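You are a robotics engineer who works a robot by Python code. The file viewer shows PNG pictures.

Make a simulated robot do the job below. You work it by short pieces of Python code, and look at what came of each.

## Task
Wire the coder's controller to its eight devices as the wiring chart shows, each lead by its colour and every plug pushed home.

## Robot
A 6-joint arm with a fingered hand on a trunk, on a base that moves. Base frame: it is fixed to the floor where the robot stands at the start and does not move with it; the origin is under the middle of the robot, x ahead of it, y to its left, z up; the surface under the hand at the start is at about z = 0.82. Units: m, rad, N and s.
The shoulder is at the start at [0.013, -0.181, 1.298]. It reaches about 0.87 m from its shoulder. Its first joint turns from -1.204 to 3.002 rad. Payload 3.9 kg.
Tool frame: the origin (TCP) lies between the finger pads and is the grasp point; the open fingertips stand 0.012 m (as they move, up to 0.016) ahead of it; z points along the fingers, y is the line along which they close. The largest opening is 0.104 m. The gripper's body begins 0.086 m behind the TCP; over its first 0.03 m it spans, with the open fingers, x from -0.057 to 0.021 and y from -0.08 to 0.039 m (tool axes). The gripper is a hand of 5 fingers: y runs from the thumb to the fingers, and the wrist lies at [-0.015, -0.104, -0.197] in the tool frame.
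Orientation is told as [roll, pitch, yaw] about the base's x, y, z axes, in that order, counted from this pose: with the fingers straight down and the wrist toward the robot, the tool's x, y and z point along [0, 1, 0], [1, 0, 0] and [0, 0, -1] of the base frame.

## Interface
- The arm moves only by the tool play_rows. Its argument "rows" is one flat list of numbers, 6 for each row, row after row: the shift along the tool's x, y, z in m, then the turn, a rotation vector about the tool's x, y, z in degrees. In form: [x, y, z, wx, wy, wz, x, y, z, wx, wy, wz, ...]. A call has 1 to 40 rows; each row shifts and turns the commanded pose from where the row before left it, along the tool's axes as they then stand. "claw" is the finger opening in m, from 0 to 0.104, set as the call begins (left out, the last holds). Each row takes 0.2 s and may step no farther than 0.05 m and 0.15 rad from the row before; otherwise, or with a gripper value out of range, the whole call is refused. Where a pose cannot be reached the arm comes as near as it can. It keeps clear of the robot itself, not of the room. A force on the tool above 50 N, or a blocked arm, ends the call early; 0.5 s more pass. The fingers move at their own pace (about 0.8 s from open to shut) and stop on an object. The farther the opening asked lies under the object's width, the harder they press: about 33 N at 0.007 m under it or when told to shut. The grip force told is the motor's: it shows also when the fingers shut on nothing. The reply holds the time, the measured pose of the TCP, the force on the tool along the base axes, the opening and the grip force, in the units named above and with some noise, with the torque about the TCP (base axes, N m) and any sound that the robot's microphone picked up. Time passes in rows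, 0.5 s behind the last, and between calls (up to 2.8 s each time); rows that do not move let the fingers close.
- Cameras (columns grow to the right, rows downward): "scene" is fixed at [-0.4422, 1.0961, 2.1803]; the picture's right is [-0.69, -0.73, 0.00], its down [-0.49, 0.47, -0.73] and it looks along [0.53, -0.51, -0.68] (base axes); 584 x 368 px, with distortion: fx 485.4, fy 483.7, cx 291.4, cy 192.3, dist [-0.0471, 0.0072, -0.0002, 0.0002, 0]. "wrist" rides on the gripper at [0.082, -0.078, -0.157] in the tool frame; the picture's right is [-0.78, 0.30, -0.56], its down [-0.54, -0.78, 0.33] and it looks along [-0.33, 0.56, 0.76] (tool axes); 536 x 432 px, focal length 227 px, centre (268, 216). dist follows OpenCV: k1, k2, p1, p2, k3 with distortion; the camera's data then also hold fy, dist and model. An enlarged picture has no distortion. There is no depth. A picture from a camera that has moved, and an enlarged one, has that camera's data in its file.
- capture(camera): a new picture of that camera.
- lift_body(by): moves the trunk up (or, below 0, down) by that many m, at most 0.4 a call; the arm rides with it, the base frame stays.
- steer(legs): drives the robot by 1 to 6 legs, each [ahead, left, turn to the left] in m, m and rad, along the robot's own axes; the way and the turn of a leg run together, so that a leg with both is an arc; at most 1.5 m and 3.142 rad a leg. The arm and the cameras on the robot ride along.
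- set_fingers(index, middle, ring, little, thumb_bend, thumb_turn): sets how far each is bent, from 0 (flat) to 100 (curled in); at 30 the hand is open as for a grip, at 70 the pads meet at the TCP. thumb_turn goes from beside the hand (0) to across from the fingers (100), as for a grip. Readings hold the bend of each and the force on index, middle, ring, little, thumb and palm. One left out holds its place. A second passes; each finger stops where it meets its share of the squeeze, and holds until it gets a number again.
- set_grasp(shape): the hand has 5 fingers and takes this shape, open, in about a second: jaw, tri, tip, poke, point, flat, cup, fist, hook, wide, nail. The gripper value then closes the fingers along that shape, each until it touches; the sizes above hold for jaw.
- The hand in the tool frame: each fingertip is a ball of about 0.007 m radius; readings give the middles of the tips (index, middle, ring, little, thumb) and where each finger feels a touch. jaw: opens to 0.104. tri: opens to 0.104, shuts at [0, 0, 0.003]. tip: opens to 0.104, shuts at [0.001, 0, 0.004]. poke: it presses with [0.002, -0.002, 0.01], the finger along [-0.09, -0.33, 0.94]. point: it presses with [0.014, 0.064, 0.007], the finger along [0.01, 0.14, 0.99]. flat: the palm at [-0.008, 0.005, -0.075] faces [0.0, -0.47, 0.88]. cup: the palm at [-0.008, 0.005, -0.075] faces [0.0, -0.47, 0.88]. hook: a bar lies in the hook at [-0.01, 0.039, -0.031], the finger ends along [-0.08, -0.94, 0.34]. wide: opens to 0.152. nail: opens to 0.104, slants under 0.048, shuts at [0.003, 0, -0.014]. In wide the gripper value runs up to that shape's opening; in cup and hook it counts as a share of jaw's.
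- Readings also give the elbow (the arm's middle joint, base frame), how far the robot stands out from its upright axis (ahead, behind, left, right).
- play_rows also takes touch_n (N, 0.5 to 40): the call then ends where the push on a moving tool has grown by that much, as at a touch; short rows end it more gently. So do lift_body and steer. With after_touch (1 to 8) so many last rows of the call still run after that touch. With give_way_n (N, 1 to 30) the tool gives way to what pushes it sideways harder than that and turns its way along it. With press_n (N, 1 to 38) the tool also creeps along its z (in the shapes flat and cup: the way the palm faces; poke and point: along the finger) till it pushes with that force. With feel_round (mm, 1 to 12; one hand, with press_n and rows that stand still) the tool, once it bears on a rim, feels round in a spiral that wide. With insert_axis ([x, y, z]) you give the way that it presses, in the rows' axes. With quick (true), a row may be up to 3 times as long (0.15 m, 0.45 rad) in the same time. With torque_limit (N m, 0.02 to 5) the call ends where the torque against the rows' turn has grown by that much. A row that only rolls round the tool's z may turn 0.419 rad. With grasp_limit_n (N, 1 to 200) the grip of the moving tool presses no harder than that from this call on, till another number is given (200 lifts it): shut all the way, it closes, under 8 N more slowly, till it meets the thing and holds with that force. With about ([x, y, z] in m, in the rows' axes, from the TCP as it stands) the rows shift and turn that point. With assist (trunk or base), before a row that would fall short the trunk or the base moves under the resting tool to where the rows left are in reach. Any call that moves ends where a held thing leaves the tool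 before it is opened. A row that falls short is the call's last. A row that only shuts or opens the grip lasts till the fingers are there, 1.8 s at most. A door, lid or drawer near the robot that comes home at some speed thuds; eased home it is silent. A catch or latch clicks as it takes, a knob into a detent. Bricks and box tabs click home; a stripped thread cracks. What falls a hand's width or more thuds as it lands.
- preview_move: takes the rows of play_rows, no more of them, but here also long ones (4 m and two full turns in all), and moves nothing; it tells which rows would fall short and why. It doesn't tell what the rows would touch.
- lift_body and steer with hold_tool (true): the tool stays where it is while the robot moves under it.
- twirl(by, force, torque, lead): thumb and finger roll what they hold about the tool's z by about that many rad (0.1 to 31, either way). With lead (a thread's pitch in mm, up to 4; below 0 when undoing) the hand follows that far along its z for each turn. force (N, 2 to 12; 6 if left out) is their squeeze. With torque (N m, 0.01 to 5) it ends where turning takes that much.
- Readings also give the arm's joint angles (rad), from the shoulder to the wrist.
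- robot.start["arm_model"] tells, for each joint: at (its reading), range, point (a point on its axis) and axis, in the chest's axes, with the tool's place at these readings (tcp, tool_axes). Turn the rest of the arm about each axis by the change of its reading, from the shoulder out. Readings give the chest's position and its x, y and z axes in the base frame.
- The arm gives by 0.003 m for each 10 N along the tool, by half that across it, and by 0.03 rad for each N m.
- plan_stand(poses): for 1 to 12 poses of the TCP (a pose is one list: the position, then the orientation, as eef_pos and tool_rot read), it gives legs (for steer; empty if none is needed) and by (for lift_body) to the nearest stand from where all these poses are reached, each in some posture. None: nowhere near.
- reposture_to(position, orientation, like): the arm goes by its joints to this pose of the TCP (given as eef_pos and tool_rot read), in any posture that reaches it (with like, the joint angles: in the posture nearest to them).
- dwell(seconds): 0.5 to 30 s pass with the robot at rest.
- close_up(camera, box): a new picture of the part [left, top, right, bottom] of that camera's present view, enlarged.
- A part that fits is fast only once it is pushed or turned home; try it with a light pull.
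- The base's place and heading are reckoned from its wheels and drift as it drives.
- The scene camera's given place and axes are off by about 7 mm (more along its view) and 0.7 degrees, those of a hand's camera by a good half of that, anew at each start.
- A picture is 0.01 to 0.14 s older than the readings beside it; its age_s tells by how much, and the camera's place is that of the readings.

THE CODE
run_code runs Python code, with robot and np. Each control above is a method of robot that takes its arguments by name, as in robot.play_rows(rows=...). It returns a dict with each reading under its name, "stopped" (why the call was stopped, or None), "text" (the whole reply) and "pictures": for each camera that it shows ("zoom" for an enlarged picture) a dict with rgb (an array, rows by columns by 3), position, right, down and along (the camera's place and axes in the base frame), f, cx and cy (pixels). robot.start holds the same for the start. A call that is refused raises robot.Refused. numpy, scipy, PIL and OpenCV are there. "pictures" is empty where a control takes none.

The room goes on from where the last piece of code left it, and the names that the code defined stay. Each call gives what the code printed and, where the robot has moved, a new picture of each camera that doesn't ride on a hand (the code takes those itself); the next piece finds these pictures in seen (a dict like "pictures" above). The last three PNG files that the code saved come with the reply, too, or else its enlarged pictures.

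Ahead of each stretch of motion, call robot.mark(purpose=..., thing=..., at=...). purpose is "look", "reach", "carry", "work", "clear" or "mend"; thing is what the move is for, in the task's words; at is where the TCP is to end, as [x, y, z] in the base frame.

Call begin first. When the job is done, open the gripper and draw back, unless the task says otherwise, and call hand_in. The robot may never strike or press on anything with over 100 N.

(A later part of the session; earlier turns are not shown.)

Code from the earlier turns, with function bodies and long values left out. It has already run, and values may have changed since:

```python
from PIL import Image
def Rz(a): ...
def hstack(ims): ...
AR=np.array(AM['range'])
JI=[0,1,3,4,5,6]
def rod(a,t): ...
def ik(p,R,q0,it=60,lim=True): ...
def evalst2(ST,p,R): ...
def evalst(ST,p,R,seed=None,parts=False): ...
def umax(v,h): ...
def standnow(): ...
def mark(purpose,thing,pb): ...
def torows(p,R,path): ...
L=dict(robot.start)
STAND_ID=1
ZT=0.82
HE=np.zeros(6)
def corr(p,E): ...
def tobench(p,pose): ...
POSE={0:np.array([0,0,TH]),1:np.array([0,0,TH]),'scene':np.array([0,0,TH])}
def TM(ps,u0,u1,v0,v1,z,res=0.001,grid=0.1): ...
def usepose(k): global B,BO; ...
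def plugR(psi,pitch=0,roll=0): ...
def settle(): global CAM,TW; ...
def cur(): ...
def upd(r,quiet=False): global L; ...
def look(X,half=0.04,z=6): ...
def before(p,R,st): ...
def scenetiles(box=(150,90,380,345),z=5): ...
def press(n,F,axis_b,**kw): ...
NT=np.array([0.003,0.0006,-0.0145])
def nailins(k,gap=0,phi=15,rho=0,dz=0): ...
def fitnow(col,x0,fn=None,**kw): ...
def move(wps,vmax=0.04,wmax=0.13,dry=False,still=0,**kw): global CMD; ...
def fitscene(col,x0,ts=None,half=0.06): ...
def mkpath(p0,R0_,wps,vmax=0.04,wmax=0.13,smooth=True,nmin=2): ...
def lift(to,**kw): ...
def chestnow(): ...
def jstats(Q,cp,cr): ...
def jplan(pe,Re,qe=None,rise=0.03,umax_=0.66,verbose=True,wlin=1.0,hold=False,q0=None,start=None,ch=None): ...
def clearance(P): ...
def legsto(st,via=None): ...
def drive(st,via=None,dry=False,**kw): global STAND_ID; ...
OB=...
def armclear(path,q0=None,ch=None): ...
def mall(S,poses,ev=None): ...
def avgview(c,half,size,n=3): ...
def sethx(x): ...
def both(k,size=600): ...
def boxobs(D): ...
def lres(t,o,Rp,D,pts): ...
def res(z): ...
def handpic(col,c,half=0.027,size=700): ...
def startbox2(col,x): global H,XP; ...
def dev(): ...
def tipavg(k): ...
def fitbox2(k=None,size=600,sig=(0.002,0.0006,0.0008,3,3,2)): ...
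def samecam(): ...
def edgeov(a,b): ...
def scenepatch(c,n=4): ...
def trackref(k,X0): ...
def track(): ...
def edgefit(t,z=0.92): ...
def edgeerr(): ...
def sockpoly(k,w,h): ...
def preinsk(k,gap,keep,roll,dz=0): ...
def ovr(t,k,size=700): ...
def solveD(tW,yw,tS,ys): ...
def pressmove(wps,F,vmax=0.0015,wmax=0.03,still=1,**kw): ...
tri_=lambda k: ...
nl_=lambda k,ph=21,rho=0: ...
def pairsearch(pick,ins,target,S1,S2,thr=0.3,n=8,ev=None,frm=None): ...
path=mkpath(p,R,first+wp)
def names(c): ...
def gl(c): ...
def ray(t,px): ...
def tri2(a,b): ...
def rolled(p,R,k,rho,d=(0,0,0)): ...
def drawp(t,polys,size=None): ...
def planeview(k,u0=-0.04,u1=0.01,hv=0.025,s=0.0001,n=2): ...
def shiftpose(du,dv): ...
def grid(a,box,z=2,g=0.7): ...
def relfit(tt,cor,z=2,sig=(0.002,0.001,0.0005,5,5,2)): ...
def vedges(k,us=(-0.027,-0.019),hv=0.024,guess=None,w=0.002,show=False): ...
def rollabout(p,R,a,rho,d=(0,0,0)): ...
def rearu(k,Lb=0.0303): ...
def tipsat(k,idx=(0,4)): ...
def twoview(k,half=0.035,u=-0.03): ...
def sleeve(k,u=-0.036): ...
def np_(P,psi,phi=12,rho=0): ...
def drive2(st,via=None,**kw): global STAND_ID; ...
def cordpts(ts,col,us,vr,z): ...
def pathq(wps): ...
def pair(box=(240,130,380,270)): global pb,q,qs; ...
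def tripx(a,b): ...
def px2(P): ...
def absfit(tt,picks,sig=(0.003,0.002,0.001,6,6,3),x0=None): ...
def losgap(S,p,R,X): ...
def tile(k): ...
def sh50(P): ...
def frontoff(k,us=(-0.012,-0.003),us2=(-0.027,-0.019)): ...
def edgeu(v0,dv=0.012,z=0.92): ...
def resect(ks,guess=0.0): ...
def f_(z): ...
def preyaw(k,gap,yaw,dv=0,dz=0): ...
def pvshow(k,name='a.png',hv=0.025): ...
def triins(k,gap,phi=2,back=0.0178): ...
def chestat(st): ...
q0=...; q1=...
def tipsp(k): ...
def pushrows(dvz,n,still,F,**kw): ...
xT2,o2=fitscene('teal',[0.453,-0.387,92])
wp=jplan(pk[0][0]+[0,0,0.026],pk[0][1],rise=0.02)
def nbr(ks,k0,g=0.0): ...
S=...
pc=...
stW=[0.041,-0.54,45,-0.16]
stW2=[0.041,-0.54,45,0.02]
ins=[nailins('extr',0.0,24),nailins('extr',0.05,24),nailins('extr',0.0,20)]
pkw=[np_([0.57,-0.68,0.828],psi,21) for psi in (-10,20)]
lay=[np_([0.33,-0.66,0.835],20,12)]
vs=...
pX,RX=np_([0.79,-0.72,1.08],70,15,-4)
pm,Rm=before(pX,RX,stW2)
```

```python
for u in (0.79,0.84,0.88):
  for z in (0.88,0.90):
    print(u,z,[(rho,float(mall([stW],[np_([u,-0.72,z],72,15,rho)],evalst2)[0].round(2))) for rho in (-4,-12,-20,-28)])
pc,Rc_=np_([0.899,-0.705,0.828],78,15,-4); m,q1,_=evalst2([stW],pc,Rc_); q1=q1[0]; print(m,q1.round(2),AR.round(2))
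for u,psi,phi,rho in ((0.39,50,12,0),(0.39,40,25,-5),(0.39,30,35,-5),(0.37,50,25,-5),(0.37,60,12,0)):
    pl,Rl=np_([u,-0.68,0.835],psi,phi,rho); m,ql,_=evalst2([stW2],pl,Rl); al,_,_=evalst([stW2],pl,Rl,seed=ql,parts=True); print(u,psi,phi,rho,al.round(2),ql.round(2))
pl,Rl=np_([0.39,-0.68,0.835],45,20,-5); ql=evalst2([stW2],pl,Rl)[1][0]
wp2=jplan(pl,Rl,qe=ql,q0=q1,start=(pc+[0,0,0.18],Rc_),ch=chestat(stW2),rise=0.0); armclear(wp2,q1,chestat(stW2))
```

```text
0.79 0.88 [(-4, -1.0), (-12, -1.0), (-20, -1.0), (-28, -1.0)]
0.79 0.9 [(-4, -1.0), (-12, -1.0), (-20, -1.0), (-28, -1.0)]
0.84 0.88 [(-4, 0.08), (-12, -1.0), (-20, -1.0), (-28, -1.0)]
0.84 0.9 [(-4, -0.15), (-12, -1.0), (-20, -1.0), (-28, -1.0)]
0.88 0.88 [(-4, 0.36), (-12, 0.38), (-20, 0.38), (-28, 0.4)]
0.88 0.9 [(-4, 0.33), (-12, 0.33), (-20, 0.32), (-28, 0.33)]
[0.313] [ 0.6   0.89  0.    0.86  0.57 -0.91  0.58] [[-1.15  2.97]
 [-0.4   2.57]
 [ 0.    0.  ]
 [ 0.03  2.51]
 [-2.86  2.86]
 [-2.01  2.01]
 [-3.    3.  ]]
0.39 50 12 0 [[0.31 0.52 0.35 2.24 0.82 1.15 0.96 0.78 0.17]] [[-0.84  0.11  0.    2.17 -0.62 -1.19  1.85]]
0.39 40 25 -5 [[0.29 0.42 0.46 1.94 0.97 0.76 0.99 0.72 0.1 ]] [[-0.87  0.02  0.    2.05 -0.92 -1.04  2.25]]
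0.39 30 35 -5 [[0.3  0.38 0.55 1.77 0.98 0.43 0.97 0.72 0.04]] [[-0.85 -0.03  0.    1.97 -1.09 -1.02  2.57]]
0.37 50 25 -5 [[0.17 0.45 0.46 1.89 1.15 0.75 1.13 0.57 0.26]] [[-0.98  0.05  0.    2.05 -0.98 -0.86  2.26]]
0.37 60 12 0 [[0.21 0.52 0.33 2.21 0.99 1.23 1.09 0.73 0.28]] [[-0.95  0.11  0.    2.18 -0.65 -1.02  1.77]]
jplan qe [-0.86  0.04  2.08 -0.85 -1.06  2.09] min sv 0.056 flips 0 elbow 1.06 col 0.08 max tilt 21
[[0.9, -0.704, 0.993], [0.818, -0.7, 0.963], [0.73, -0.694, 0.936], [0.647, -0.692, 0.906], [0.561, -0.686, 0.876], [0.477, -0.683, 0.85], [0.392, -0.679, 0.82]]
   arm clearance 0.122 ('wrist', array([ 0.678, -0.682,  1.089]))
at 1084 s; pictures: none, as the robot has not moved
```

```python
HPTS=np.array([[0.003,0.014,-0.014,0.008],[0.003,-0.014,-0.014,0.008],[0.003,0.035,-0.02,0.011],[0.003,-0.038,-0.022,0.011],[0.0,0.04,-0.05,0.012],[0,-0.05,-0.05,0.015],[-0.04,0.02,-0.05,0.02],
 [0.006,-0.065,-0.10,0.016],[-0.042,-0.065,-0.10,0.016],[0.006,0.024,-0.10,0.016],[-0.042,0.024,-0.10,0.016],[-0.015,-0.075,-0.145,0.042],[-0.015,-0.104,-0.197,0.05],[0.082,-0.078,-0.165,0.025]])
def handclear(path,verbose=True):
    worst=(9,)
    for p,R in [w[:2] for w in path]:
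        X=p+HPTS[:,:3]@R.T
        for j,(lo,hi) in enumerate(OB):
            d=np.linalg.norm(np.maximum(np.maximum(np.array(lo,float)-X,X-np.array(hi,float)),0),axis=1)-HPTS[:,3]; i=d.argmin()
            if d[i]<worst[0]: worst=(d[i],'pt',int(i),'ob',j,X[i].round(3))
    if verbose: print('   hand clearance %.3f'%worst[0],worst[1:])
    return worst[0]
pX,RX=np_([0.885,-0.712,1.075],78,15,-4); pm,Rm=before(pX,RX,stW2); m,qX,_=evalst2([stW2],pX,RX); print(pm,m,qX.round(2))
for rise in (0.03,0.06):
    wp=jplan(pm,Rm,rise=rise,qe=qX[0]); move(wp,dry=True); armclear(wp); handclear(wp)
legs,Pp=legsto(stW); s=standnow()
handclear([(Rz(np.radians(q_[2]-s[2]))@(pm-[s[0],s[1],0])+[q_[0],q_[1],0],Rz(np.radians(q_[2]-s[2]))@Rm) for q_ in Pp]); print(clearance(Pp).min(),legs)
handclear([(pX-[0,0,0.18],RX),(pc,Rc_)]); armclear([(pX-[0,0,0.18],RX),(pc,Rc_)],qX[0],chestat(stW))
```

```text
[ 0.788 -0.364  1.06 ] [0.336] [[ 0.48  1.04  0.    1.11  0.67 -1.06  0.71]]
jplan qe [ 0.47  1.02  1.14  0.65 -1.07  0.74] min sv 0.051 flips 0 elbow 1.06 col 0.20 max tilt 21
[[0.665, -0.221, 0.929], [0.685, -0.245, 0.966], [0.706, -0.269, 0.999], [0.727, -0.293, 1.024], [0.747, -0.316, 1.042], [0.768, -0.34, 1.053], [0.788, -0.364, 1.06]]
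path n 10 margin 0.30 err 0.0000 elbow z 1.067 maxdq 0.21 qend [ 0.47  1.02  1.14  0.65 -1.07  0.74]
every row is in reach
   arm clearance 0.149 ('wrist', array([ 0.627, -0.23 ,  1.141]))
   hand clearance 0.022 ('pt', 2, 'ob', 1, array([ 0.733, -0.32 ,  1.035]))
jplan qe [ 0.47  1.02  1.14  0.65 -1.07  0.74] min sv 0.050 flips 0 elbow 1.06 col 0.20 max tilt 21
[[0.665, -0.221, 0.929], [0.685, -0.245, 0.98], [0.706, -0.269, 1.024], [0.727, -0.293, 1.054], [0.747, -0.316, 1.068], [0.768, -0.34, 1.068], [0.788, -0.364, 1.06]]
path n 11 margin 0.29 err 0.0000 elbow z 1.067 maxdq 0.20 qend [ 0.47  1.02  1.14  0.65 -1.07  0.74]
every row is in reach
   arm clearance 0.153 ('cam', array([ 0.696, -0.186,  1.138]))
   hand clearance 0.040 ('pt', 2, 'ob', 1, array([ 0.716, -0.307,  1.044]))
   hand clearance 0.053 ('pt', 1, 'ob', 2, array([ 0.787, -0.447,  1.073]))
0.017837704735508553 [[-0.3715794676392093, -0.5097567641533761, 0.35119158360280167]]
   hand clearance 0.020 ('pt', 13, 'ob', 4, array([ 0.819, -0.65 ,  0.988]))
   arm clearance 0.020 ('cam', array([ 0.819, -0.65 ,  0.988]))
at 1084 s; pictures: scene
```

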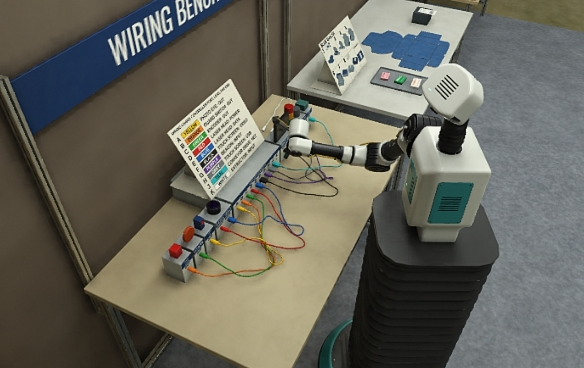

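```python
stW=[0.039,-0.532,45,-0.16]; stW2=[0.039,-0.532,45,0.02]
pm,Rm=before(pX,RX,stW2); m,qX,_=evalst2([stW2],pX,RX); print(m)
mark('reach','white lead, by its cord',pc)
wp=jplan(pm,Rm,rise=0.065,qe=qX[0]); 
if handclear(wp)>0.03:
    move(wp,claw=0.016)
    drive(stW2)
Image.fromarray(CAM['rgb']).resize((1072,864)).save('a.png')
```

```text
[0.319]
jplan qe [ 0.48  1.03  1.11  0.67 -1.06  0.72] min sv 0.048 flips 0 elbow 1.06 col 0.20 max tilt 21
[[0.665, -0.221, 0.929], [0.685, -0.246, 0.983], [0.705, -0.271, 1.029], [0.726, -0.297, 1.059], [0.747, -0.322, 1.072], [0.767, -0.347, 1.071], [0.787, -0.372, 1.06]]
   hand clearance 0.043 ('pt', 2, 'ob', 1, array([ 0.707, -0.303,  1.036]))
t 1087.3 stop None tcp [ 787.1 -373.3 1062.4] rd-cam [ 1.6 -0.7 -1.2] F [ 0.1 -0.1  0.7] w 0.0161 g 0.0 ff 0.1 0.0
    miss mm [ 0.2 -1.2  2.2] deg [-0.15  0.02 -0.28] margin 0.29
   drive clearance 0.019 tcp u 0.787..0.886 end [ 0.886 -0.712  1.062]
t 1092.9 stop None tcp [ 874.7 -702.5 1061.8] rd-cam [ 1.8 -0.1  0.2] F [-0.3  0.7  0.5] w 0.0161 g 0.1 ff 0.1 0.0
   stand [ 0.027 -0.529 44.932  0.02 ]
at 1093 s; pictures: scene, a.png
```

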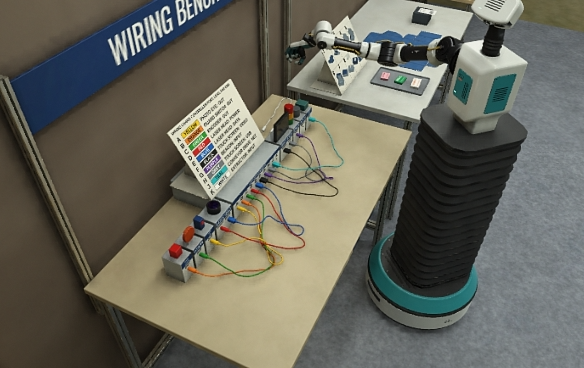

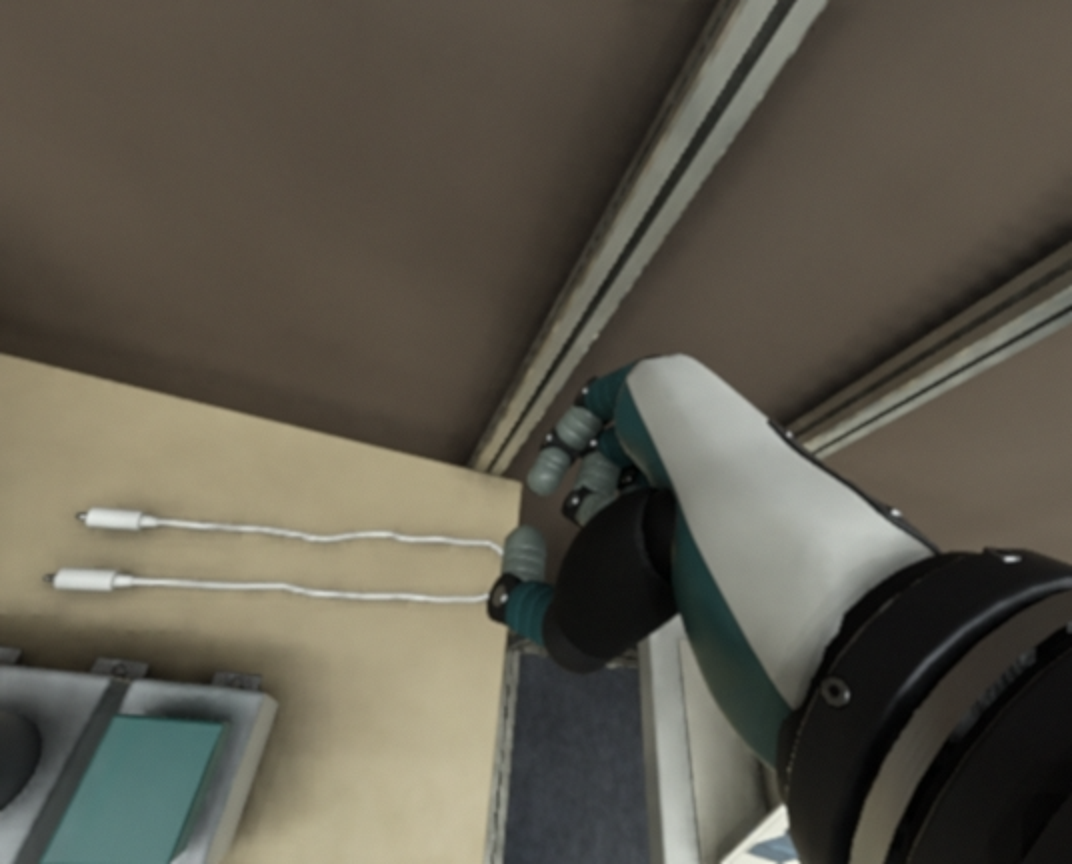

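```python
settle(); W=[look([0.91,v_,0.82],z=3) for v_ in (-0.5,-0.6,-0.7,-0.77)]+[look([0.8,-0.6,0.92],z=3),look([1.0,-0.76,0.82],z=3),look([0.8,-0.75,0.82],z=3)]
a=TM(W,0.76,1.05,-0.83,-0.40,ZT+0.002,res=0.0004,grid=0.05); a.save('a.png')
TM(W,0.73,0.85,-0.68,-0.48,0.92,res=0.0003,grid=0.01).save('b.png')
SN=scenetiles(box=(260,88,345,150),z=6)
x1,o1=fitscene('white',[0.919,-0.467,98]); 
x2,o2=fitnow('white',[0.919,-0.467,98],srch=(0.012,0.006,0.003,0.001)); hstack([o1.resize((420,420)),o2]).save('c.png')
print(tobench(corr(CAM,HE),POSE[STAND_ID])['position'])
```

```text
white [ 917.4 -464.5] 98.0 96 0.33
fit [ 916.8 -481.9] [98.2] n 8 rms 9.00
Traceback (most recent call last):
  File "code566", line 6, in <module>
    x2,o2=fitnow('white',[0.919,-0.467,98],srch=(0.012,0.006,0.003,0.001)); hstack([o1.resize((420,420)),o2]).save('c.png')
          ~~~~~~^^^^^^^^^^^^^^^^^^^^^^^^^^^^^^^^^^^^^^^^^^^^^^^^^^^^^^^^^^
  File "code48", line 14, in fitnow
    if info['n']<25: raise Stop('fit')
                     ^^^^^^^^^^^^^^^^^
Stop: fit
at 1093 s; pictures: a.png, b.png
```

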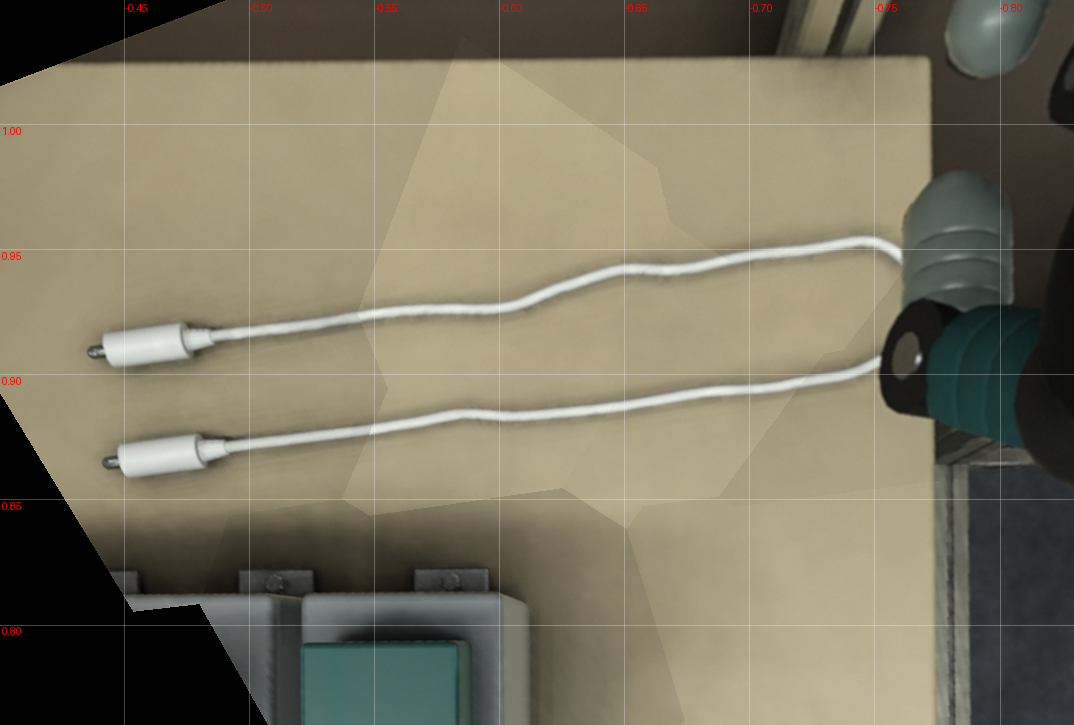

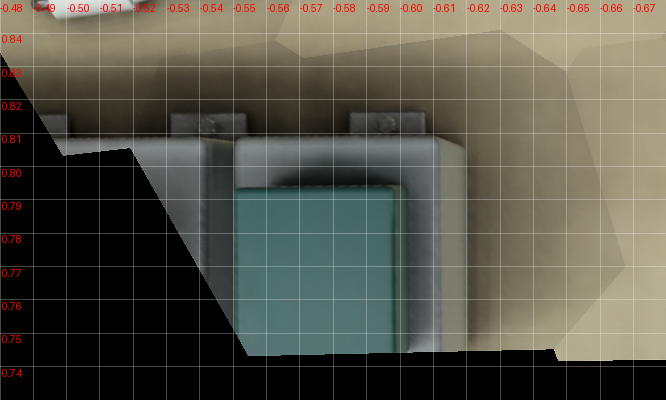

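```python
def rotpose(a,c):
    P_=POSE[STAND_ID]; c=np.array([c[0],c[1],0.]); a=np.radians(a); P_[:2]+=(Rz(P_[2])@(c-Rz(a)@c))[:2]; P_[2]+=a; usepose(STAND_ID)
shiftpose(-0.0065,0.0155); rotpose(0.33,[0.9,-0.68]); settle(); print(standnow(),cur()[0])
W=[look([0.91,v_,0.82],z=3) for v_ in (-0.5,-0.6,-0.7,-0.77)]+[look([0.8,-0.6,0.92],z=3),look([1.0,-0.76,0.82],z=3),look([0.8,-0.75,0.82],z=3)]
TM(W,0.76,1.05,-0.83,-0.40,ZT+0.002,res=0.0004,grid=0.05).save('b.png')
pc,Rc_=np_([0.900,-0.705,0.828],80,15,-4); s=standnow(); s[3]=-0.16; print(mall([s],[(pc,Rc_)],evalst2))
lift(-0.16); print(standnow())
move([(pc+[0,0,0.025],Rc_)],vmax=0.015)
W=[look([0.90,-0.70,0.82],z=4)]
TM(W,0.865,0.935,-0.745,-0.665,ZT+0.002,res=0.0001,grid=0.01).save('a.png')
p,R=cur(); print([(p+R@np.array(L['fingertips'][i])).round(4) for i in (0,4)])
```

```text
[ 0.035 -0.539 44.602  0.02 ] [ 0.881 -0.718  1.062]
[0.227]
t 1095.7 stop None tcp [ 882.5 -717.9  882.6] rd-cam [ 0.5  1.  -0. ] F [-0.3 -0.3 -0.1] w 0.0161 g 0.0 ff 0.1 0.0
[ 0.035 -0.539 44.602 -0.16 ]
t 1097.8 stop None tcp [ 899.8 -706.1  836.5] rd-cam [1.8 0.8 1.1] F [-0.1  0.9  0.3] w 0.0161 g 0.0 ff 0.1 0.0
    miss mm [-0.8 -1.8 -1.7] deg [ 0.23 -0.34  0.14] margin 1.02
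[array([ 0.914, -0.709,  0.852]), array([ 0.884, -0.705,  0.851])]
at 1098 s; pictures: scene, b.png, a.png
```

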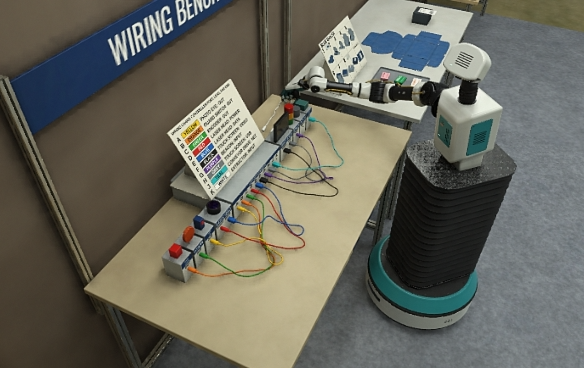

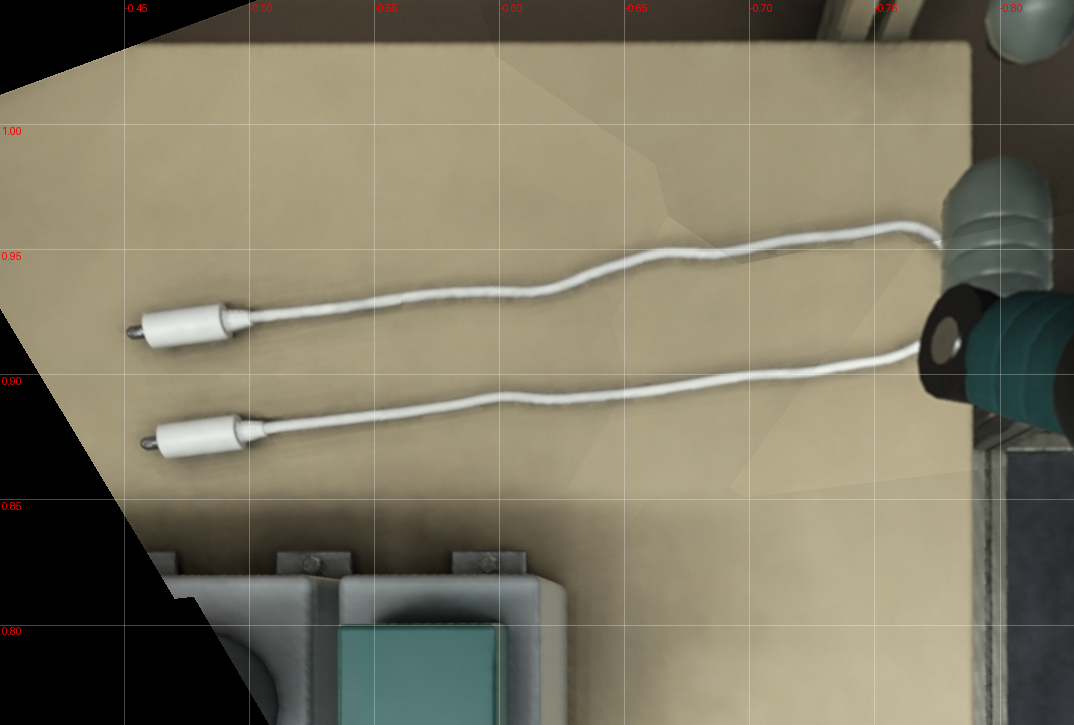

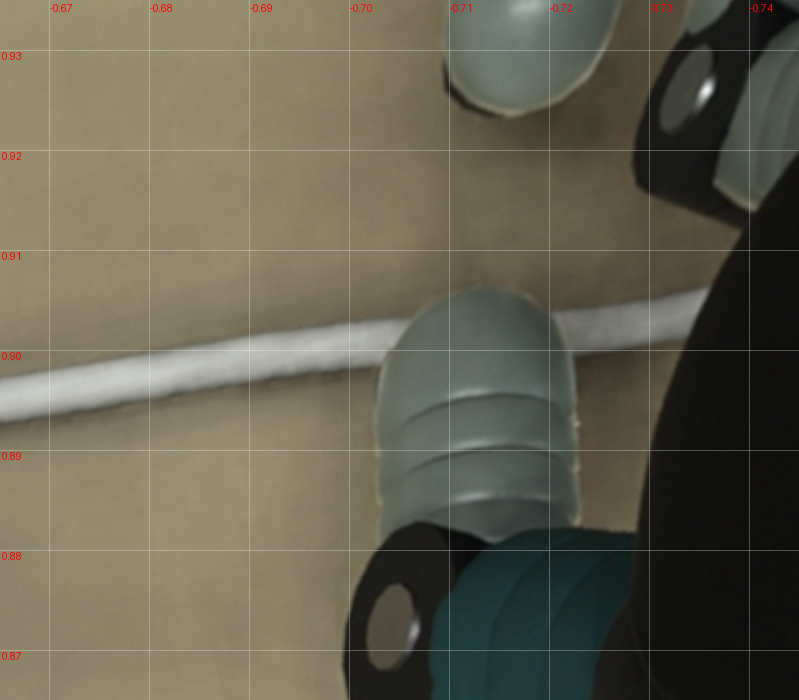

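```python
p,R=cur()
move([(p+[0.0018,0,-0.022],R)],vmax=0.006,touch_n=4)
press(3,3,[0,0,-1])
if max(L['finger forces'])<0.8: press(3,3,[0,0,-1])
p,R=cur(); T=np.array([(p+R@np.array(L['fingertips'][i])).round(4) for i in (0,4)]); print(T,L['finger forces'])
W=[look([0.90,-0.70,0.82],z=4)]; a=TM(W,0.865,0.935,-0.745,-0.665,ZT+0.002,res=0.00015,grid=0.01)
if T[:,2].mean()<0.8305:
    press(6,3,[0,0,-1],claw=0.0,grasp_limit_n=8)
W=[look([0.90,-0.70,0.82],z=4)]; hstack([a,TM(W,0.865,0.935,-0.745,-0.665,ZT+0.002,res=0.00015,grid=0.01)]).save('a.png')
```

```text
t 1099.5 stop None tcp [ 902.  -703.8  816.1] rd-cam [-0.3 -0.  -1.1] F [-0.8  1.   0.1] w 0.0161 g 0.0 ff 0.0 0.1
    miss mm [0.4 2.3 1.6] deg [ 0.14 -0.02 -0.07] margin 0.99
t 1100.6 stop None tcp [ 900.6 -704.2  813.8] rd-cam [ 2.7 -0.4  0.4] F [-0.7 -0.2  2.6] w 0.0163 g 0.0 ff 0.0 3.5
    ['mean force: [-0.25, -0.09, 1.7]', 'touch: [-, -, -, -, [-0.0019, -0.0178, -0.0075]]']
[[ 0.915 -0.707  0.829]
 [ 0.885 -0.702  0.829]] [0.0, 0.1, 0.0, 0.0, 3.5, 0.0]
t 1102.9 stop None tcp [ 902.2 -704.   813.7] rd-cam [-0.4 -1.1 -0.5] F [-0.5 -1.9  3. ] w 0.0001 g 8.1 ff 0.0 1.2
    ['mean force: [0.06, -0.53, 2.38]', 'touch: [-, -, -, -, [-0.0007, -0.0112, -0.0092]]']
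at 1103 s; pictures: scene, a.png
```

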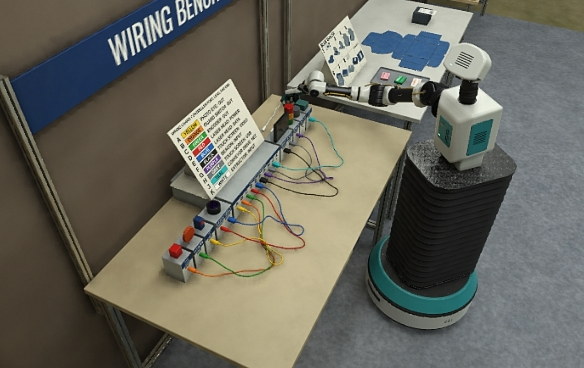

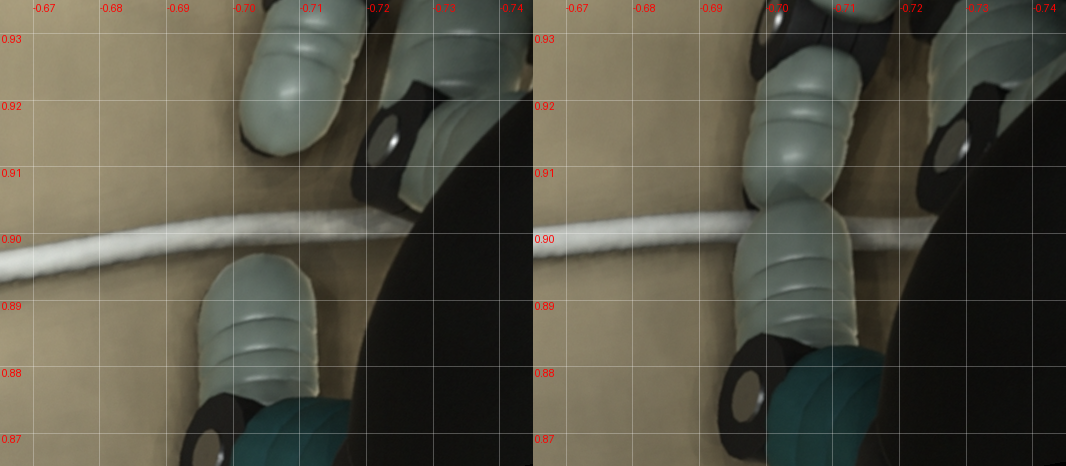

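```python
p,R=cur(); print(L['fingertips'][0],L['fingertips'][4],np.array([(p+R@np.array(L['fingertips'][i])).round(4) for i in (0,4)]),L['joint angles'],L['bend'])
s=standnow()
for psi,phi,rho in ((80,15,-4),(80,15,1),(80,8,1),(75,8,1),(75,12,2),(70,10,2),(85,5,0)):
    pc2=np_([0.901,-0.704,0.828],psi,phi,rho); al,Q_,_=evalst([s],*pc2,seed=np.array([L['joint angles']],float),parts=True); print(psi,phi,rho,al.round(2),Q_.round(2))
Image.fromarray(avgview(np.array([0.901,-0.704,0.824]),0.018,700)['rgb']).save('a.png')
```

```text
[0.0053, 0.0041, -0.0148] [0.0047, -0.0084, -0.0155] [[ 0.905 -0.703  0.83 ]
 [ 0.893 -0.702  0.829]] [0.499, 1.014, 0.0, 1.056, 0.728, -0.897, 0.66] [76.0, 100.0, 100.0, 100.0, 100.0, 100.0]
80 15 -4 [[1.88 1.26 0.37 2.29 1.13 2.56 0.55 0.22 1.16]] [[ 0.72  0.86  0.    0.72  0.58 -0.88  0.44]]
80 15 1 [[ 2.    1.23  0.09  2.34  1.1   2.72  0.74 -0.02  1.26]] [[ 0.97  0.83  0.    0.44  0.53 -0.9   0.28]]
80 8 1 [[ 1.91  1.19 -0.    2.53  1.11  2.72  0.8  -0.08  1.28]] [[ 1.05  0.79  0.    0.35  0.33 -0.89  0.28]]
75 8 1 [[1.98 1.18 0.09 2.58 1.07 2.56 0.73 0.01 1.22]] [[ 0.99  0.78  0.    0.44  0.28 -0.93  0.44]]
75 12 2 [[ 1.98  1.2   0.08  2.49  1.08  2.58  0.74 -0.01  1.24]] [[ 0.99  0.8   0.    0.43  0.37 -0.92  0.42]]
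70 10 2 [[1.98 1.18 0.09 2.61 1.06 2.45 0.72 0.02 1.22]] [[ 0.99  0.77  0.    0.44  0.25 -0.95  0.55]]
85 5 0 [[ 1.9   1.19 -0.01  2.52  1.13  2.83  0.81 -0.09  1.28]] [[ 1.06  0.79  0.    0.34  0.34 -0.88  0.17]]
at 1103 s; pictures: a.png
```

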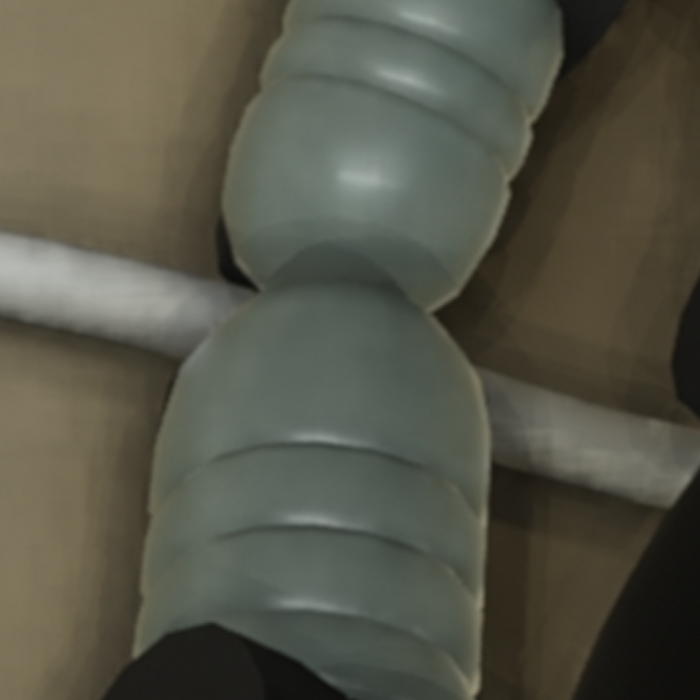

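```python
p,R=cur(); tipm=p+R@NT; Rr=rod(plugR(85)[:,0],np.radians(4)); R_=Rr@R; pe=tipm-R_@NT
path=mkpath(p,R,[(pe,R_)],0.002,0.02); rows=torows(p,R,path)+[0.]*12
print(robot.preview_move(rows=rows)['text'].split('\n')[0])
upd(robot.play_rows(rows=rows,press_n=3,insert_axis=[float(q) for q in R.T@np.array([0,0,-1.])],claw=0.0,grasp_limit_n=24))
p,R=cur(); print(L['fingertips'][0],L['fingertips'][4],np.array([(p+R@np.array(L['fingertips'][i])).round(4) for i in (0,4)]),L['joint angles'])
Image.fromarray(avgview(np.array([0.901,-0.704,0.824]),0.018,700)['rgb']).save('a.png')
```

```text
every row is in reach
t 1104.6 stop None tcp [ 900.7 -704.9  813.8] rd-cam [2.6 0.9 0.4] F [0.7 0.1 3.4] w 0.0 g 24.2 ff 0.0 0.0
    ['mean force: [0.32, 0.19, 3.78]']
[0.0043, 0.0032, -0.013] [0.0037, -0.009, -0.0152] [[ 0.904 -0.705  0.828]
 [ 0.892 -0.704  0.829]] [0.623, 0.981, 0.0, 0.969, 0.717, -0.997, 0.574]
at 1105 s; pictures: scene, a.png
```

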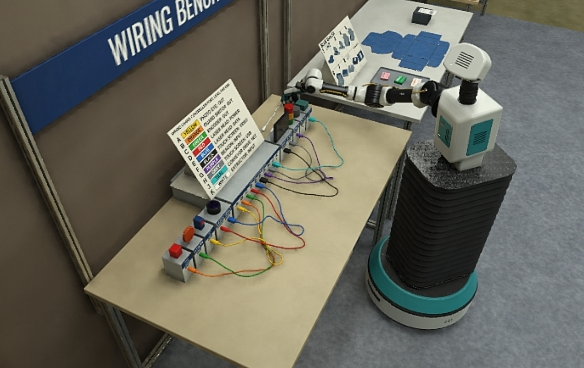

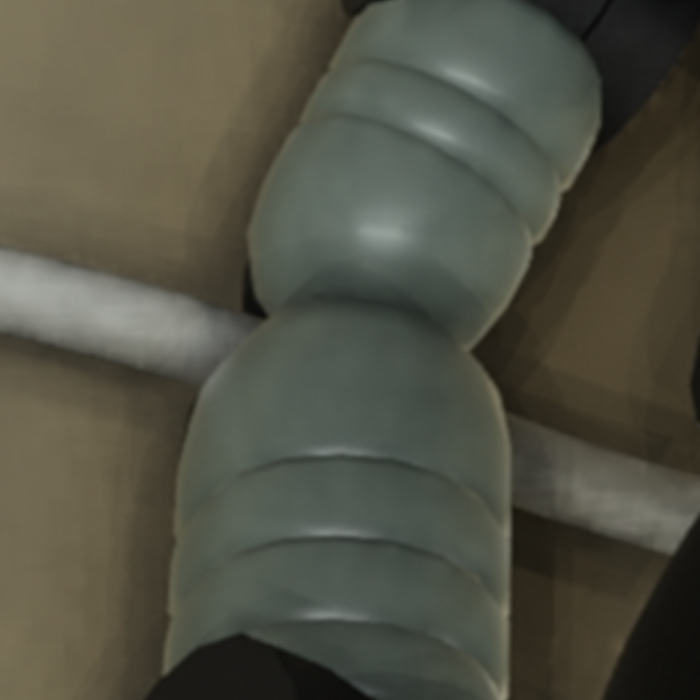

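```python
print(L['finger forces'])
p,R=cur(); mark('carry','white lead to the front of the bench',[0.39,-0.68,0.82])
move([(p+[0,0,0.016],R)],vmax=0.005,claw=0.0,grasp_limit_n=16)
print(L['finger forces']); p,R=cur()
hstack([Image.fromarray(avgview(p+R@NT-[0,0,0.005],0.018,700)['rgb']),Image.fromarray(CAM['rgb']).resize((868,700))]).save('a.png')
```

```text
[0.0, 0.0, 0.0, 0.0, 0.0, 0.0]
t 1105.8 stop None tcp [ 899.3 -704.3  828. ] rd-cam [2.6 0.4 0.6] F [ 0.4 -0.8 -0.2] w 0.0 g 16.1 ff 0.0 0.0
    miss mm [-1.4  0.6 -1.8] deg [-0.16 -0.03 -0.01] margin 0.90
[0.0, 0.1, 0.0, 0.0, 0.0, 0.0]
at 1106 s; pictures: scene, a.png
```

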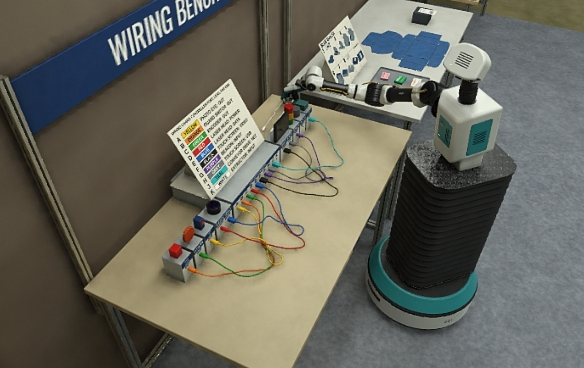

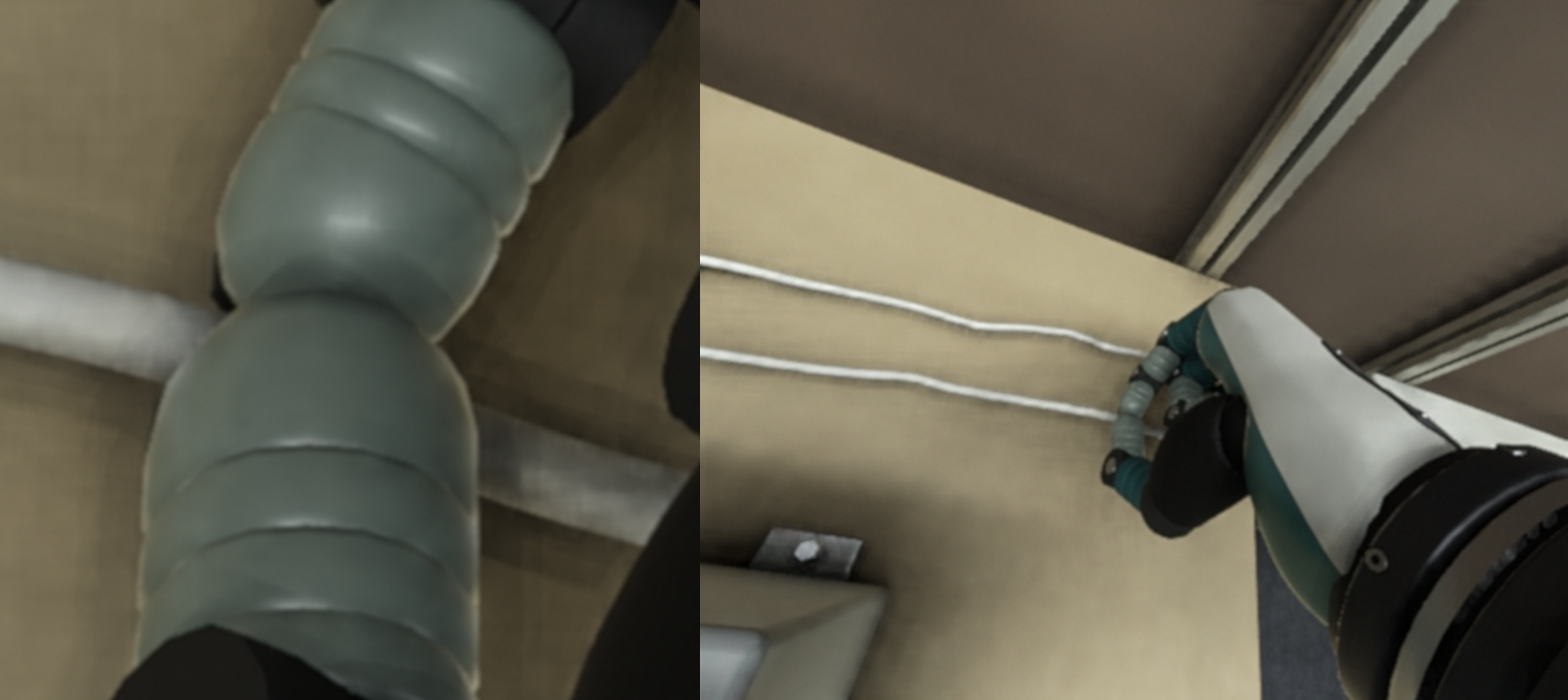

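```python
lift(0.02); print(standnow())
p,R=cur()
q=robot.close_up(camera='scene',box=[255,40,375,150])['pictures']['zoom']
hstack([Image.fromarray(q['rgb']).resize((764,700)),Image.fromarray(CAM['rgb']).resize((868,700))]).save('a.png')
pl,Rl=np_([0.39,-0.685,0.838],45,20,-5)
wp2=jplan(pl,Rl,rise=0.0,hold=True); move(wp2,dry=True); armclear(wp2); handclear(wp2)
```

```text
t 1108.6 stop None tcp [ 901.1 -705.7 1009.1] rd-cam [ 1.5  1.8 -1.3] F [-0.8  0.1  0.6] w 0.0 g 15.9 ff 0.1 0.1
[ 0.035 -0.539 44.602  0.02 ]
jplan qe [-0.86  0.06  2.08 -0.84 -1.07  2.08] min sv 0.047 flips 0 elbow 1.05 col 0.09 max tilt 21
[[0.901, -0.706, 1.009], [0.822, -0.703, 0.976], [0.73, -0.695, 0.948], [0.648, -0.696, 0.916], [0.562, -0.69, 0.883], [0.477, -0.687, 0.855], [0.392, -0.684, 0.823]]
path n 17 margin 0.29 err 0.0000 elbow z 1.054 maxdq 0.27 qend [-0.86  0.06  2.08 -0.84 -1.07  2.08]
every row is in reach
   arm clearance 0.134 ('wrist', array([ 0.682, -0.687,  1.104]))
   hand clearance 0.050 ('pt', 3, 'ob', 4, array([ 0.744, -0.673,  0.983]))
at 1109 s; pictures: scene, a.png
```

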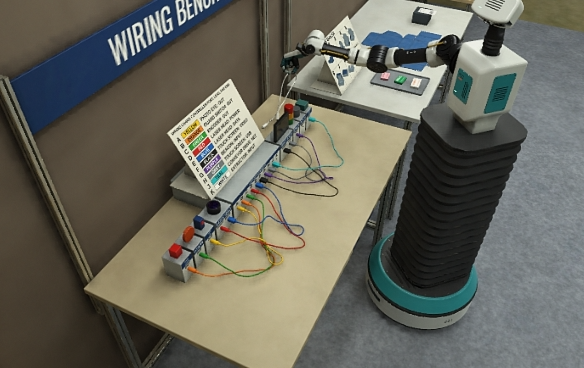

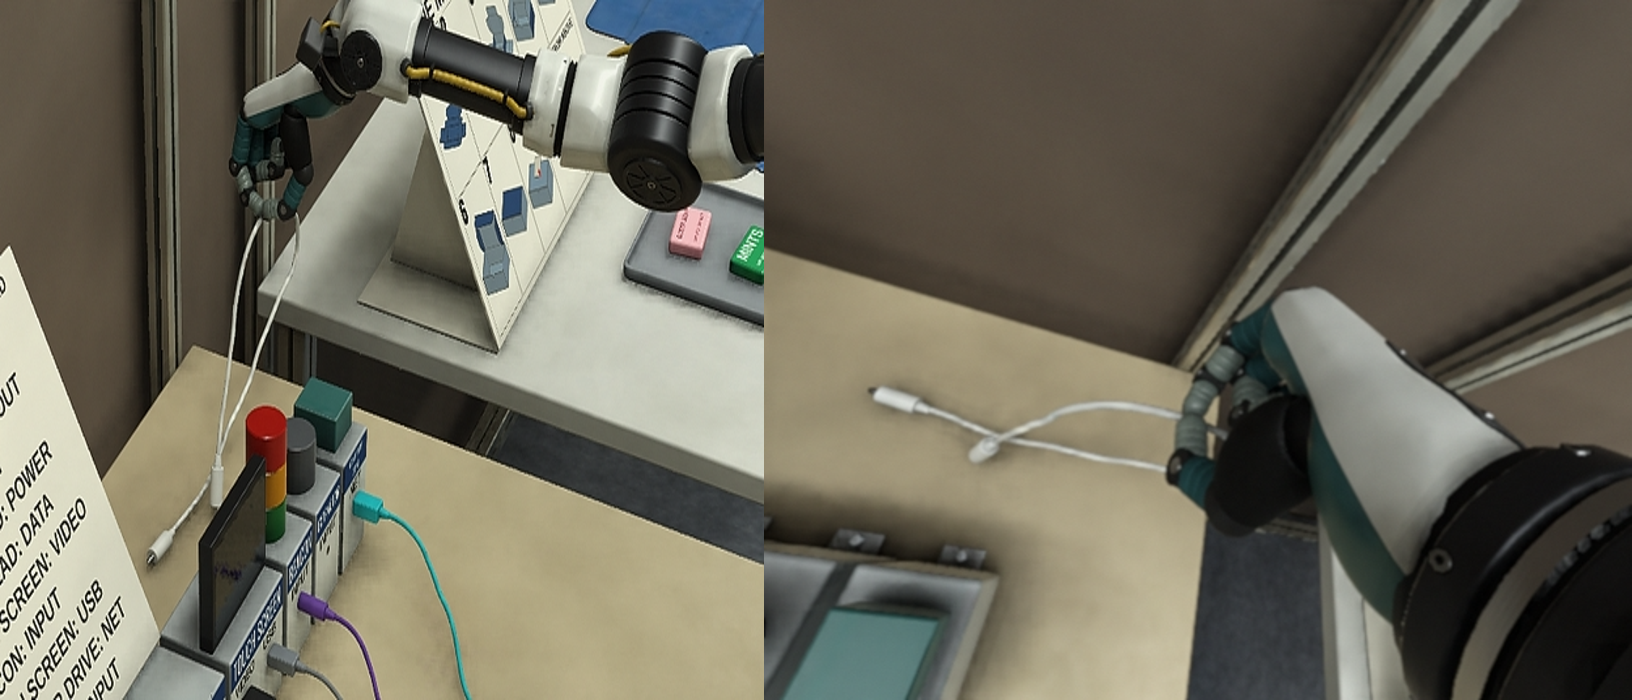

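```python
p,R=cur(); cp,cr=chestnow()
def trypath(wps,vmax=0.03,wmax=0.12):
    path=mkpath(p,R,wps,vmax,wmax); q=np.array(L['joint angles'],float); Qs=[]; es=[]
    for pp,RR in path:
        q,e=ik(cr.T@(pp-cp),cr.T@RR,q); Qs.append(q); es.append(e)
    Qs=np.array(Qs); P_,RR_,sv,W_,dc,det=jstats(Qs,cp,cr)
    print('err %.4f'%np.max(es),'minsv %.3f'%sv.min(),'flips',int((np.diff(np.sign(det))!=0).sum()),'margin %.2f'%np.minimum(Qs-AR[:,0],AR[:,1]-Qs)[:,JI].min(),'maxdq %.2f'%np.abs(np.diff(Qs,axis=0)).max(),'col %.2f'%dc.min(),'n',len(path))
    return Qs
for z1,ph,rh in ((1.10,20,-15),(1.10,30,-25),(1.13,35,-25),(1.08,25,-10),(1.12,45,-20)):
    wps=[np_([0.87,-0.755,z1],70,ph,rh),np_([0.76,-0.75,z1-0.03],55,ph+5,rh),np_([0.60,-0.72,0.965],45,ph,rh+8),np_([0.39,-0.69,0.838],45,20,-5)]
    print(z1,ph,rh,end=' '); Qs=trypath(wps)
```

```text
1.1 20 -15 err 0.2696 minsv 0.005 flips 2 margin 0.22 maxdq 0.62 col 0.09 n 24
1.1 30 -25 err 0.3339 minsv 0.002 flips 3 margin 0.00 maxdq 0.60 col 0.30 n 25
1.13 35 -25 err 0.2337 minsv 0.002 flips 2 margin 0.00 maxdq 2.34 col 0.09 n 26
1.08 25 -10 err 0.5829 minsv 0.003 flips 4 margin 0.00 maxdq 0.93 col 0.09 n 23
1.12 45 -20 err 0.2798 minsv 0.000 flips 6 margin 0.00 maxdq 1.57 col 0.09 n 26
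at 1109 s; pictures: none, as the robot has not moved
```

```python
p,R=cur(); w1=np_([0.875,-0.795,1.028],72,16,-3)
Qs=trypath([w1]); print(Qs[-1].round(2))
pl,Rl=np_([0.39,-0.69,0.840],45,20,-5)
wp2=jplan(pl,Rl,rise=0.01,hold=True,q0=Qs[-1],start=w1); wps=[w1]+wp2
move(wps,vmax=0.025,dry=True); armclear(wps); handclear(wps); Qs=trypath(wps,0.025)
```

```text
err 0.0000 minsv 0.036 flips 0 margin 0.70 maxdq 0.14 col 0.30 n 5
[ 0.29  1.12  0.    1.01  0.81 -0.87  0.76]
jplan qe [-0.88  0.08  2.09 -0.83 -1.07  2.1 ] min sv 0.035 flips 0 elbow 1.09 col 0.09 max tilt 21
[[0.876, -0.794, 1.013], [0.802, -0.774, 0.984], [0.716, -0.759, 0.959], [0.632, -0.74, 0.93], [0.556, -0.722, 0.892], [0.472, -0.708, 0.864], [0.392, -0.689, 0.825]]
path n 28 margin 0.16 err 0.0000 elbow z 1.086 maxdq 0.25 qend [-0.88  0.08  2.09 -0.83 -1.07  2.1 ]
every row is in reach
   arm clearance 0.158 ('wrist', array([ 0.645, -0.711,  1.099]))
   hand clearance 0.103 ('pt', 3, 'ob', 0, array([ 0.691, -0.721,  0.975]))
err 0.0000 minsv 0.034 flips 0 margin 0.16 maxdq 0.24 col 0.09 n 28
at 1109 s; pictures: scene
```

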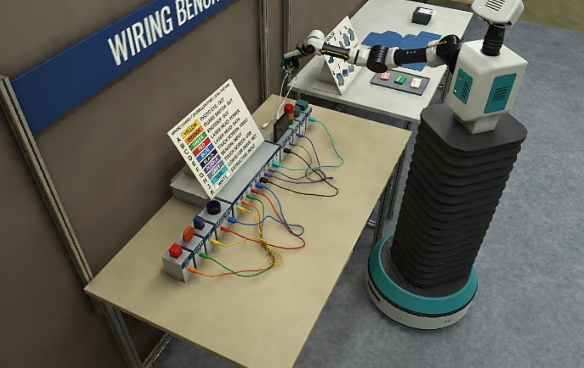

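```python
move(wps,vmax=0.025,claw=0.0,grasp_limit_n=22)
q=robot.close_up(camera='scene',box=[275,85,425,200])['pictures']['zoom']
hstack([Image.fromarray(q['rgb']).resize((913,700)),Image.fromarray(CAM['rgb']).resize((868,700))]).save('a.png')
```

```text
t 1115.8 stop None tcp [ 391.6 -689.9  824.2] rd-cam [1.1 0.3 2.1] F [ 0.6 -0.2 -0.2] w 0.0 g 21.8 ff 0.0 0.0
    miss mm [-0.3 -1.  -1.2] deg [-0.1   0.13  0.57] margin 0.16
at 1116 s; pictures: scene, a.png
```

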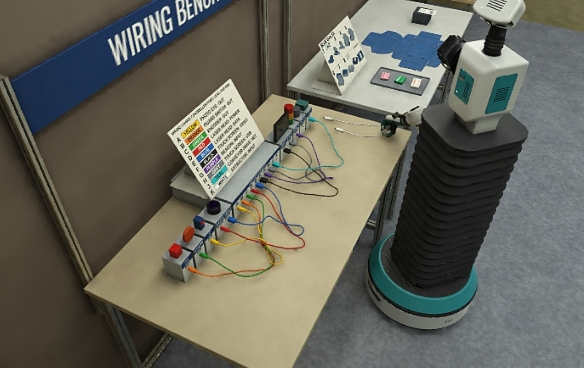

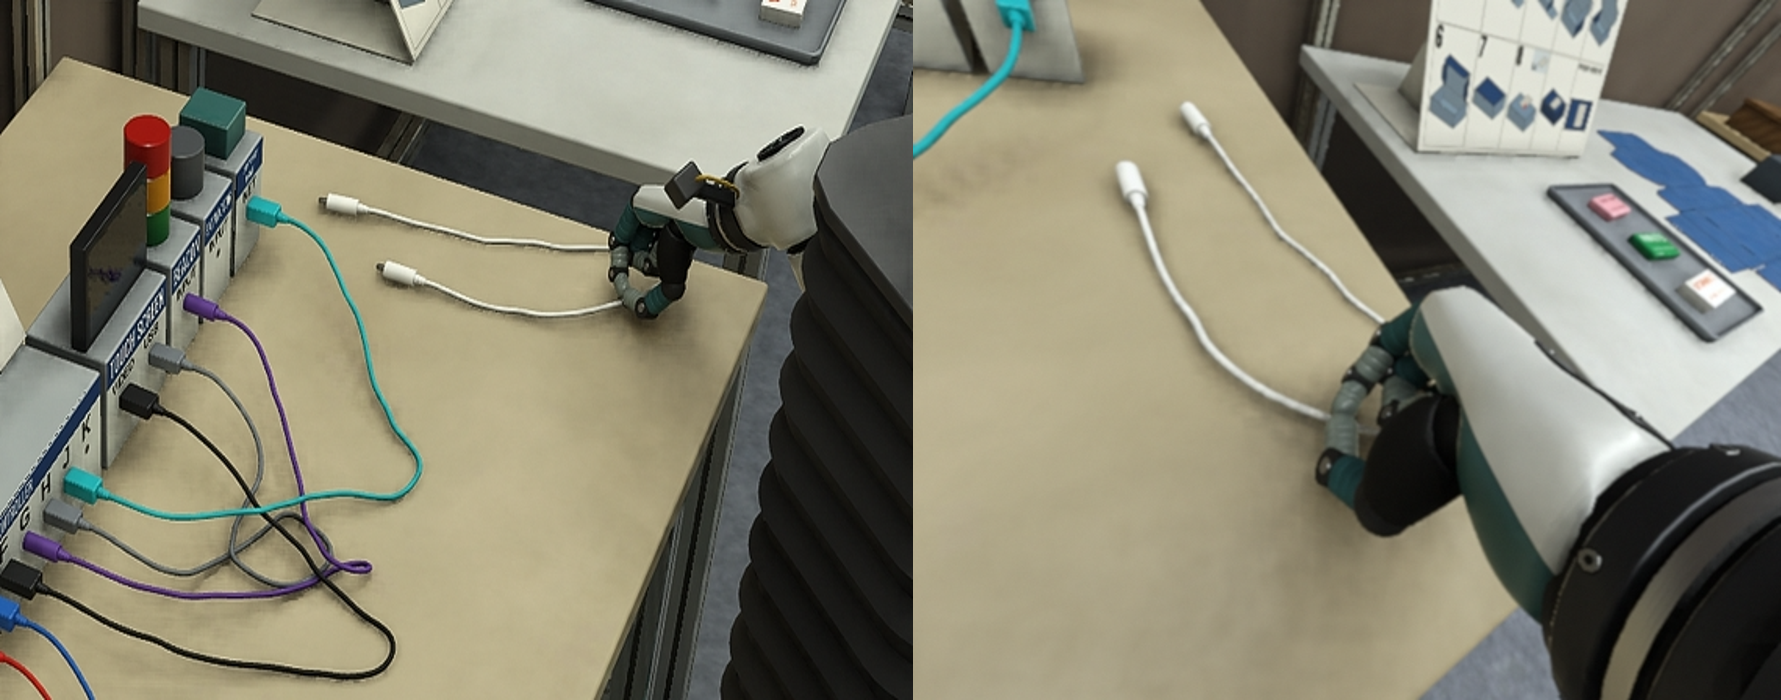

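```python
SN=scenetiles(box=(285,95,420,215),z=6)
TM(SN,0.27,0.80,-0.82,-0.18,ZT+0.004,res=0.0007,grid=0.05).save('a.png')
```

```text
at 1116 s; pictures: a.png
```

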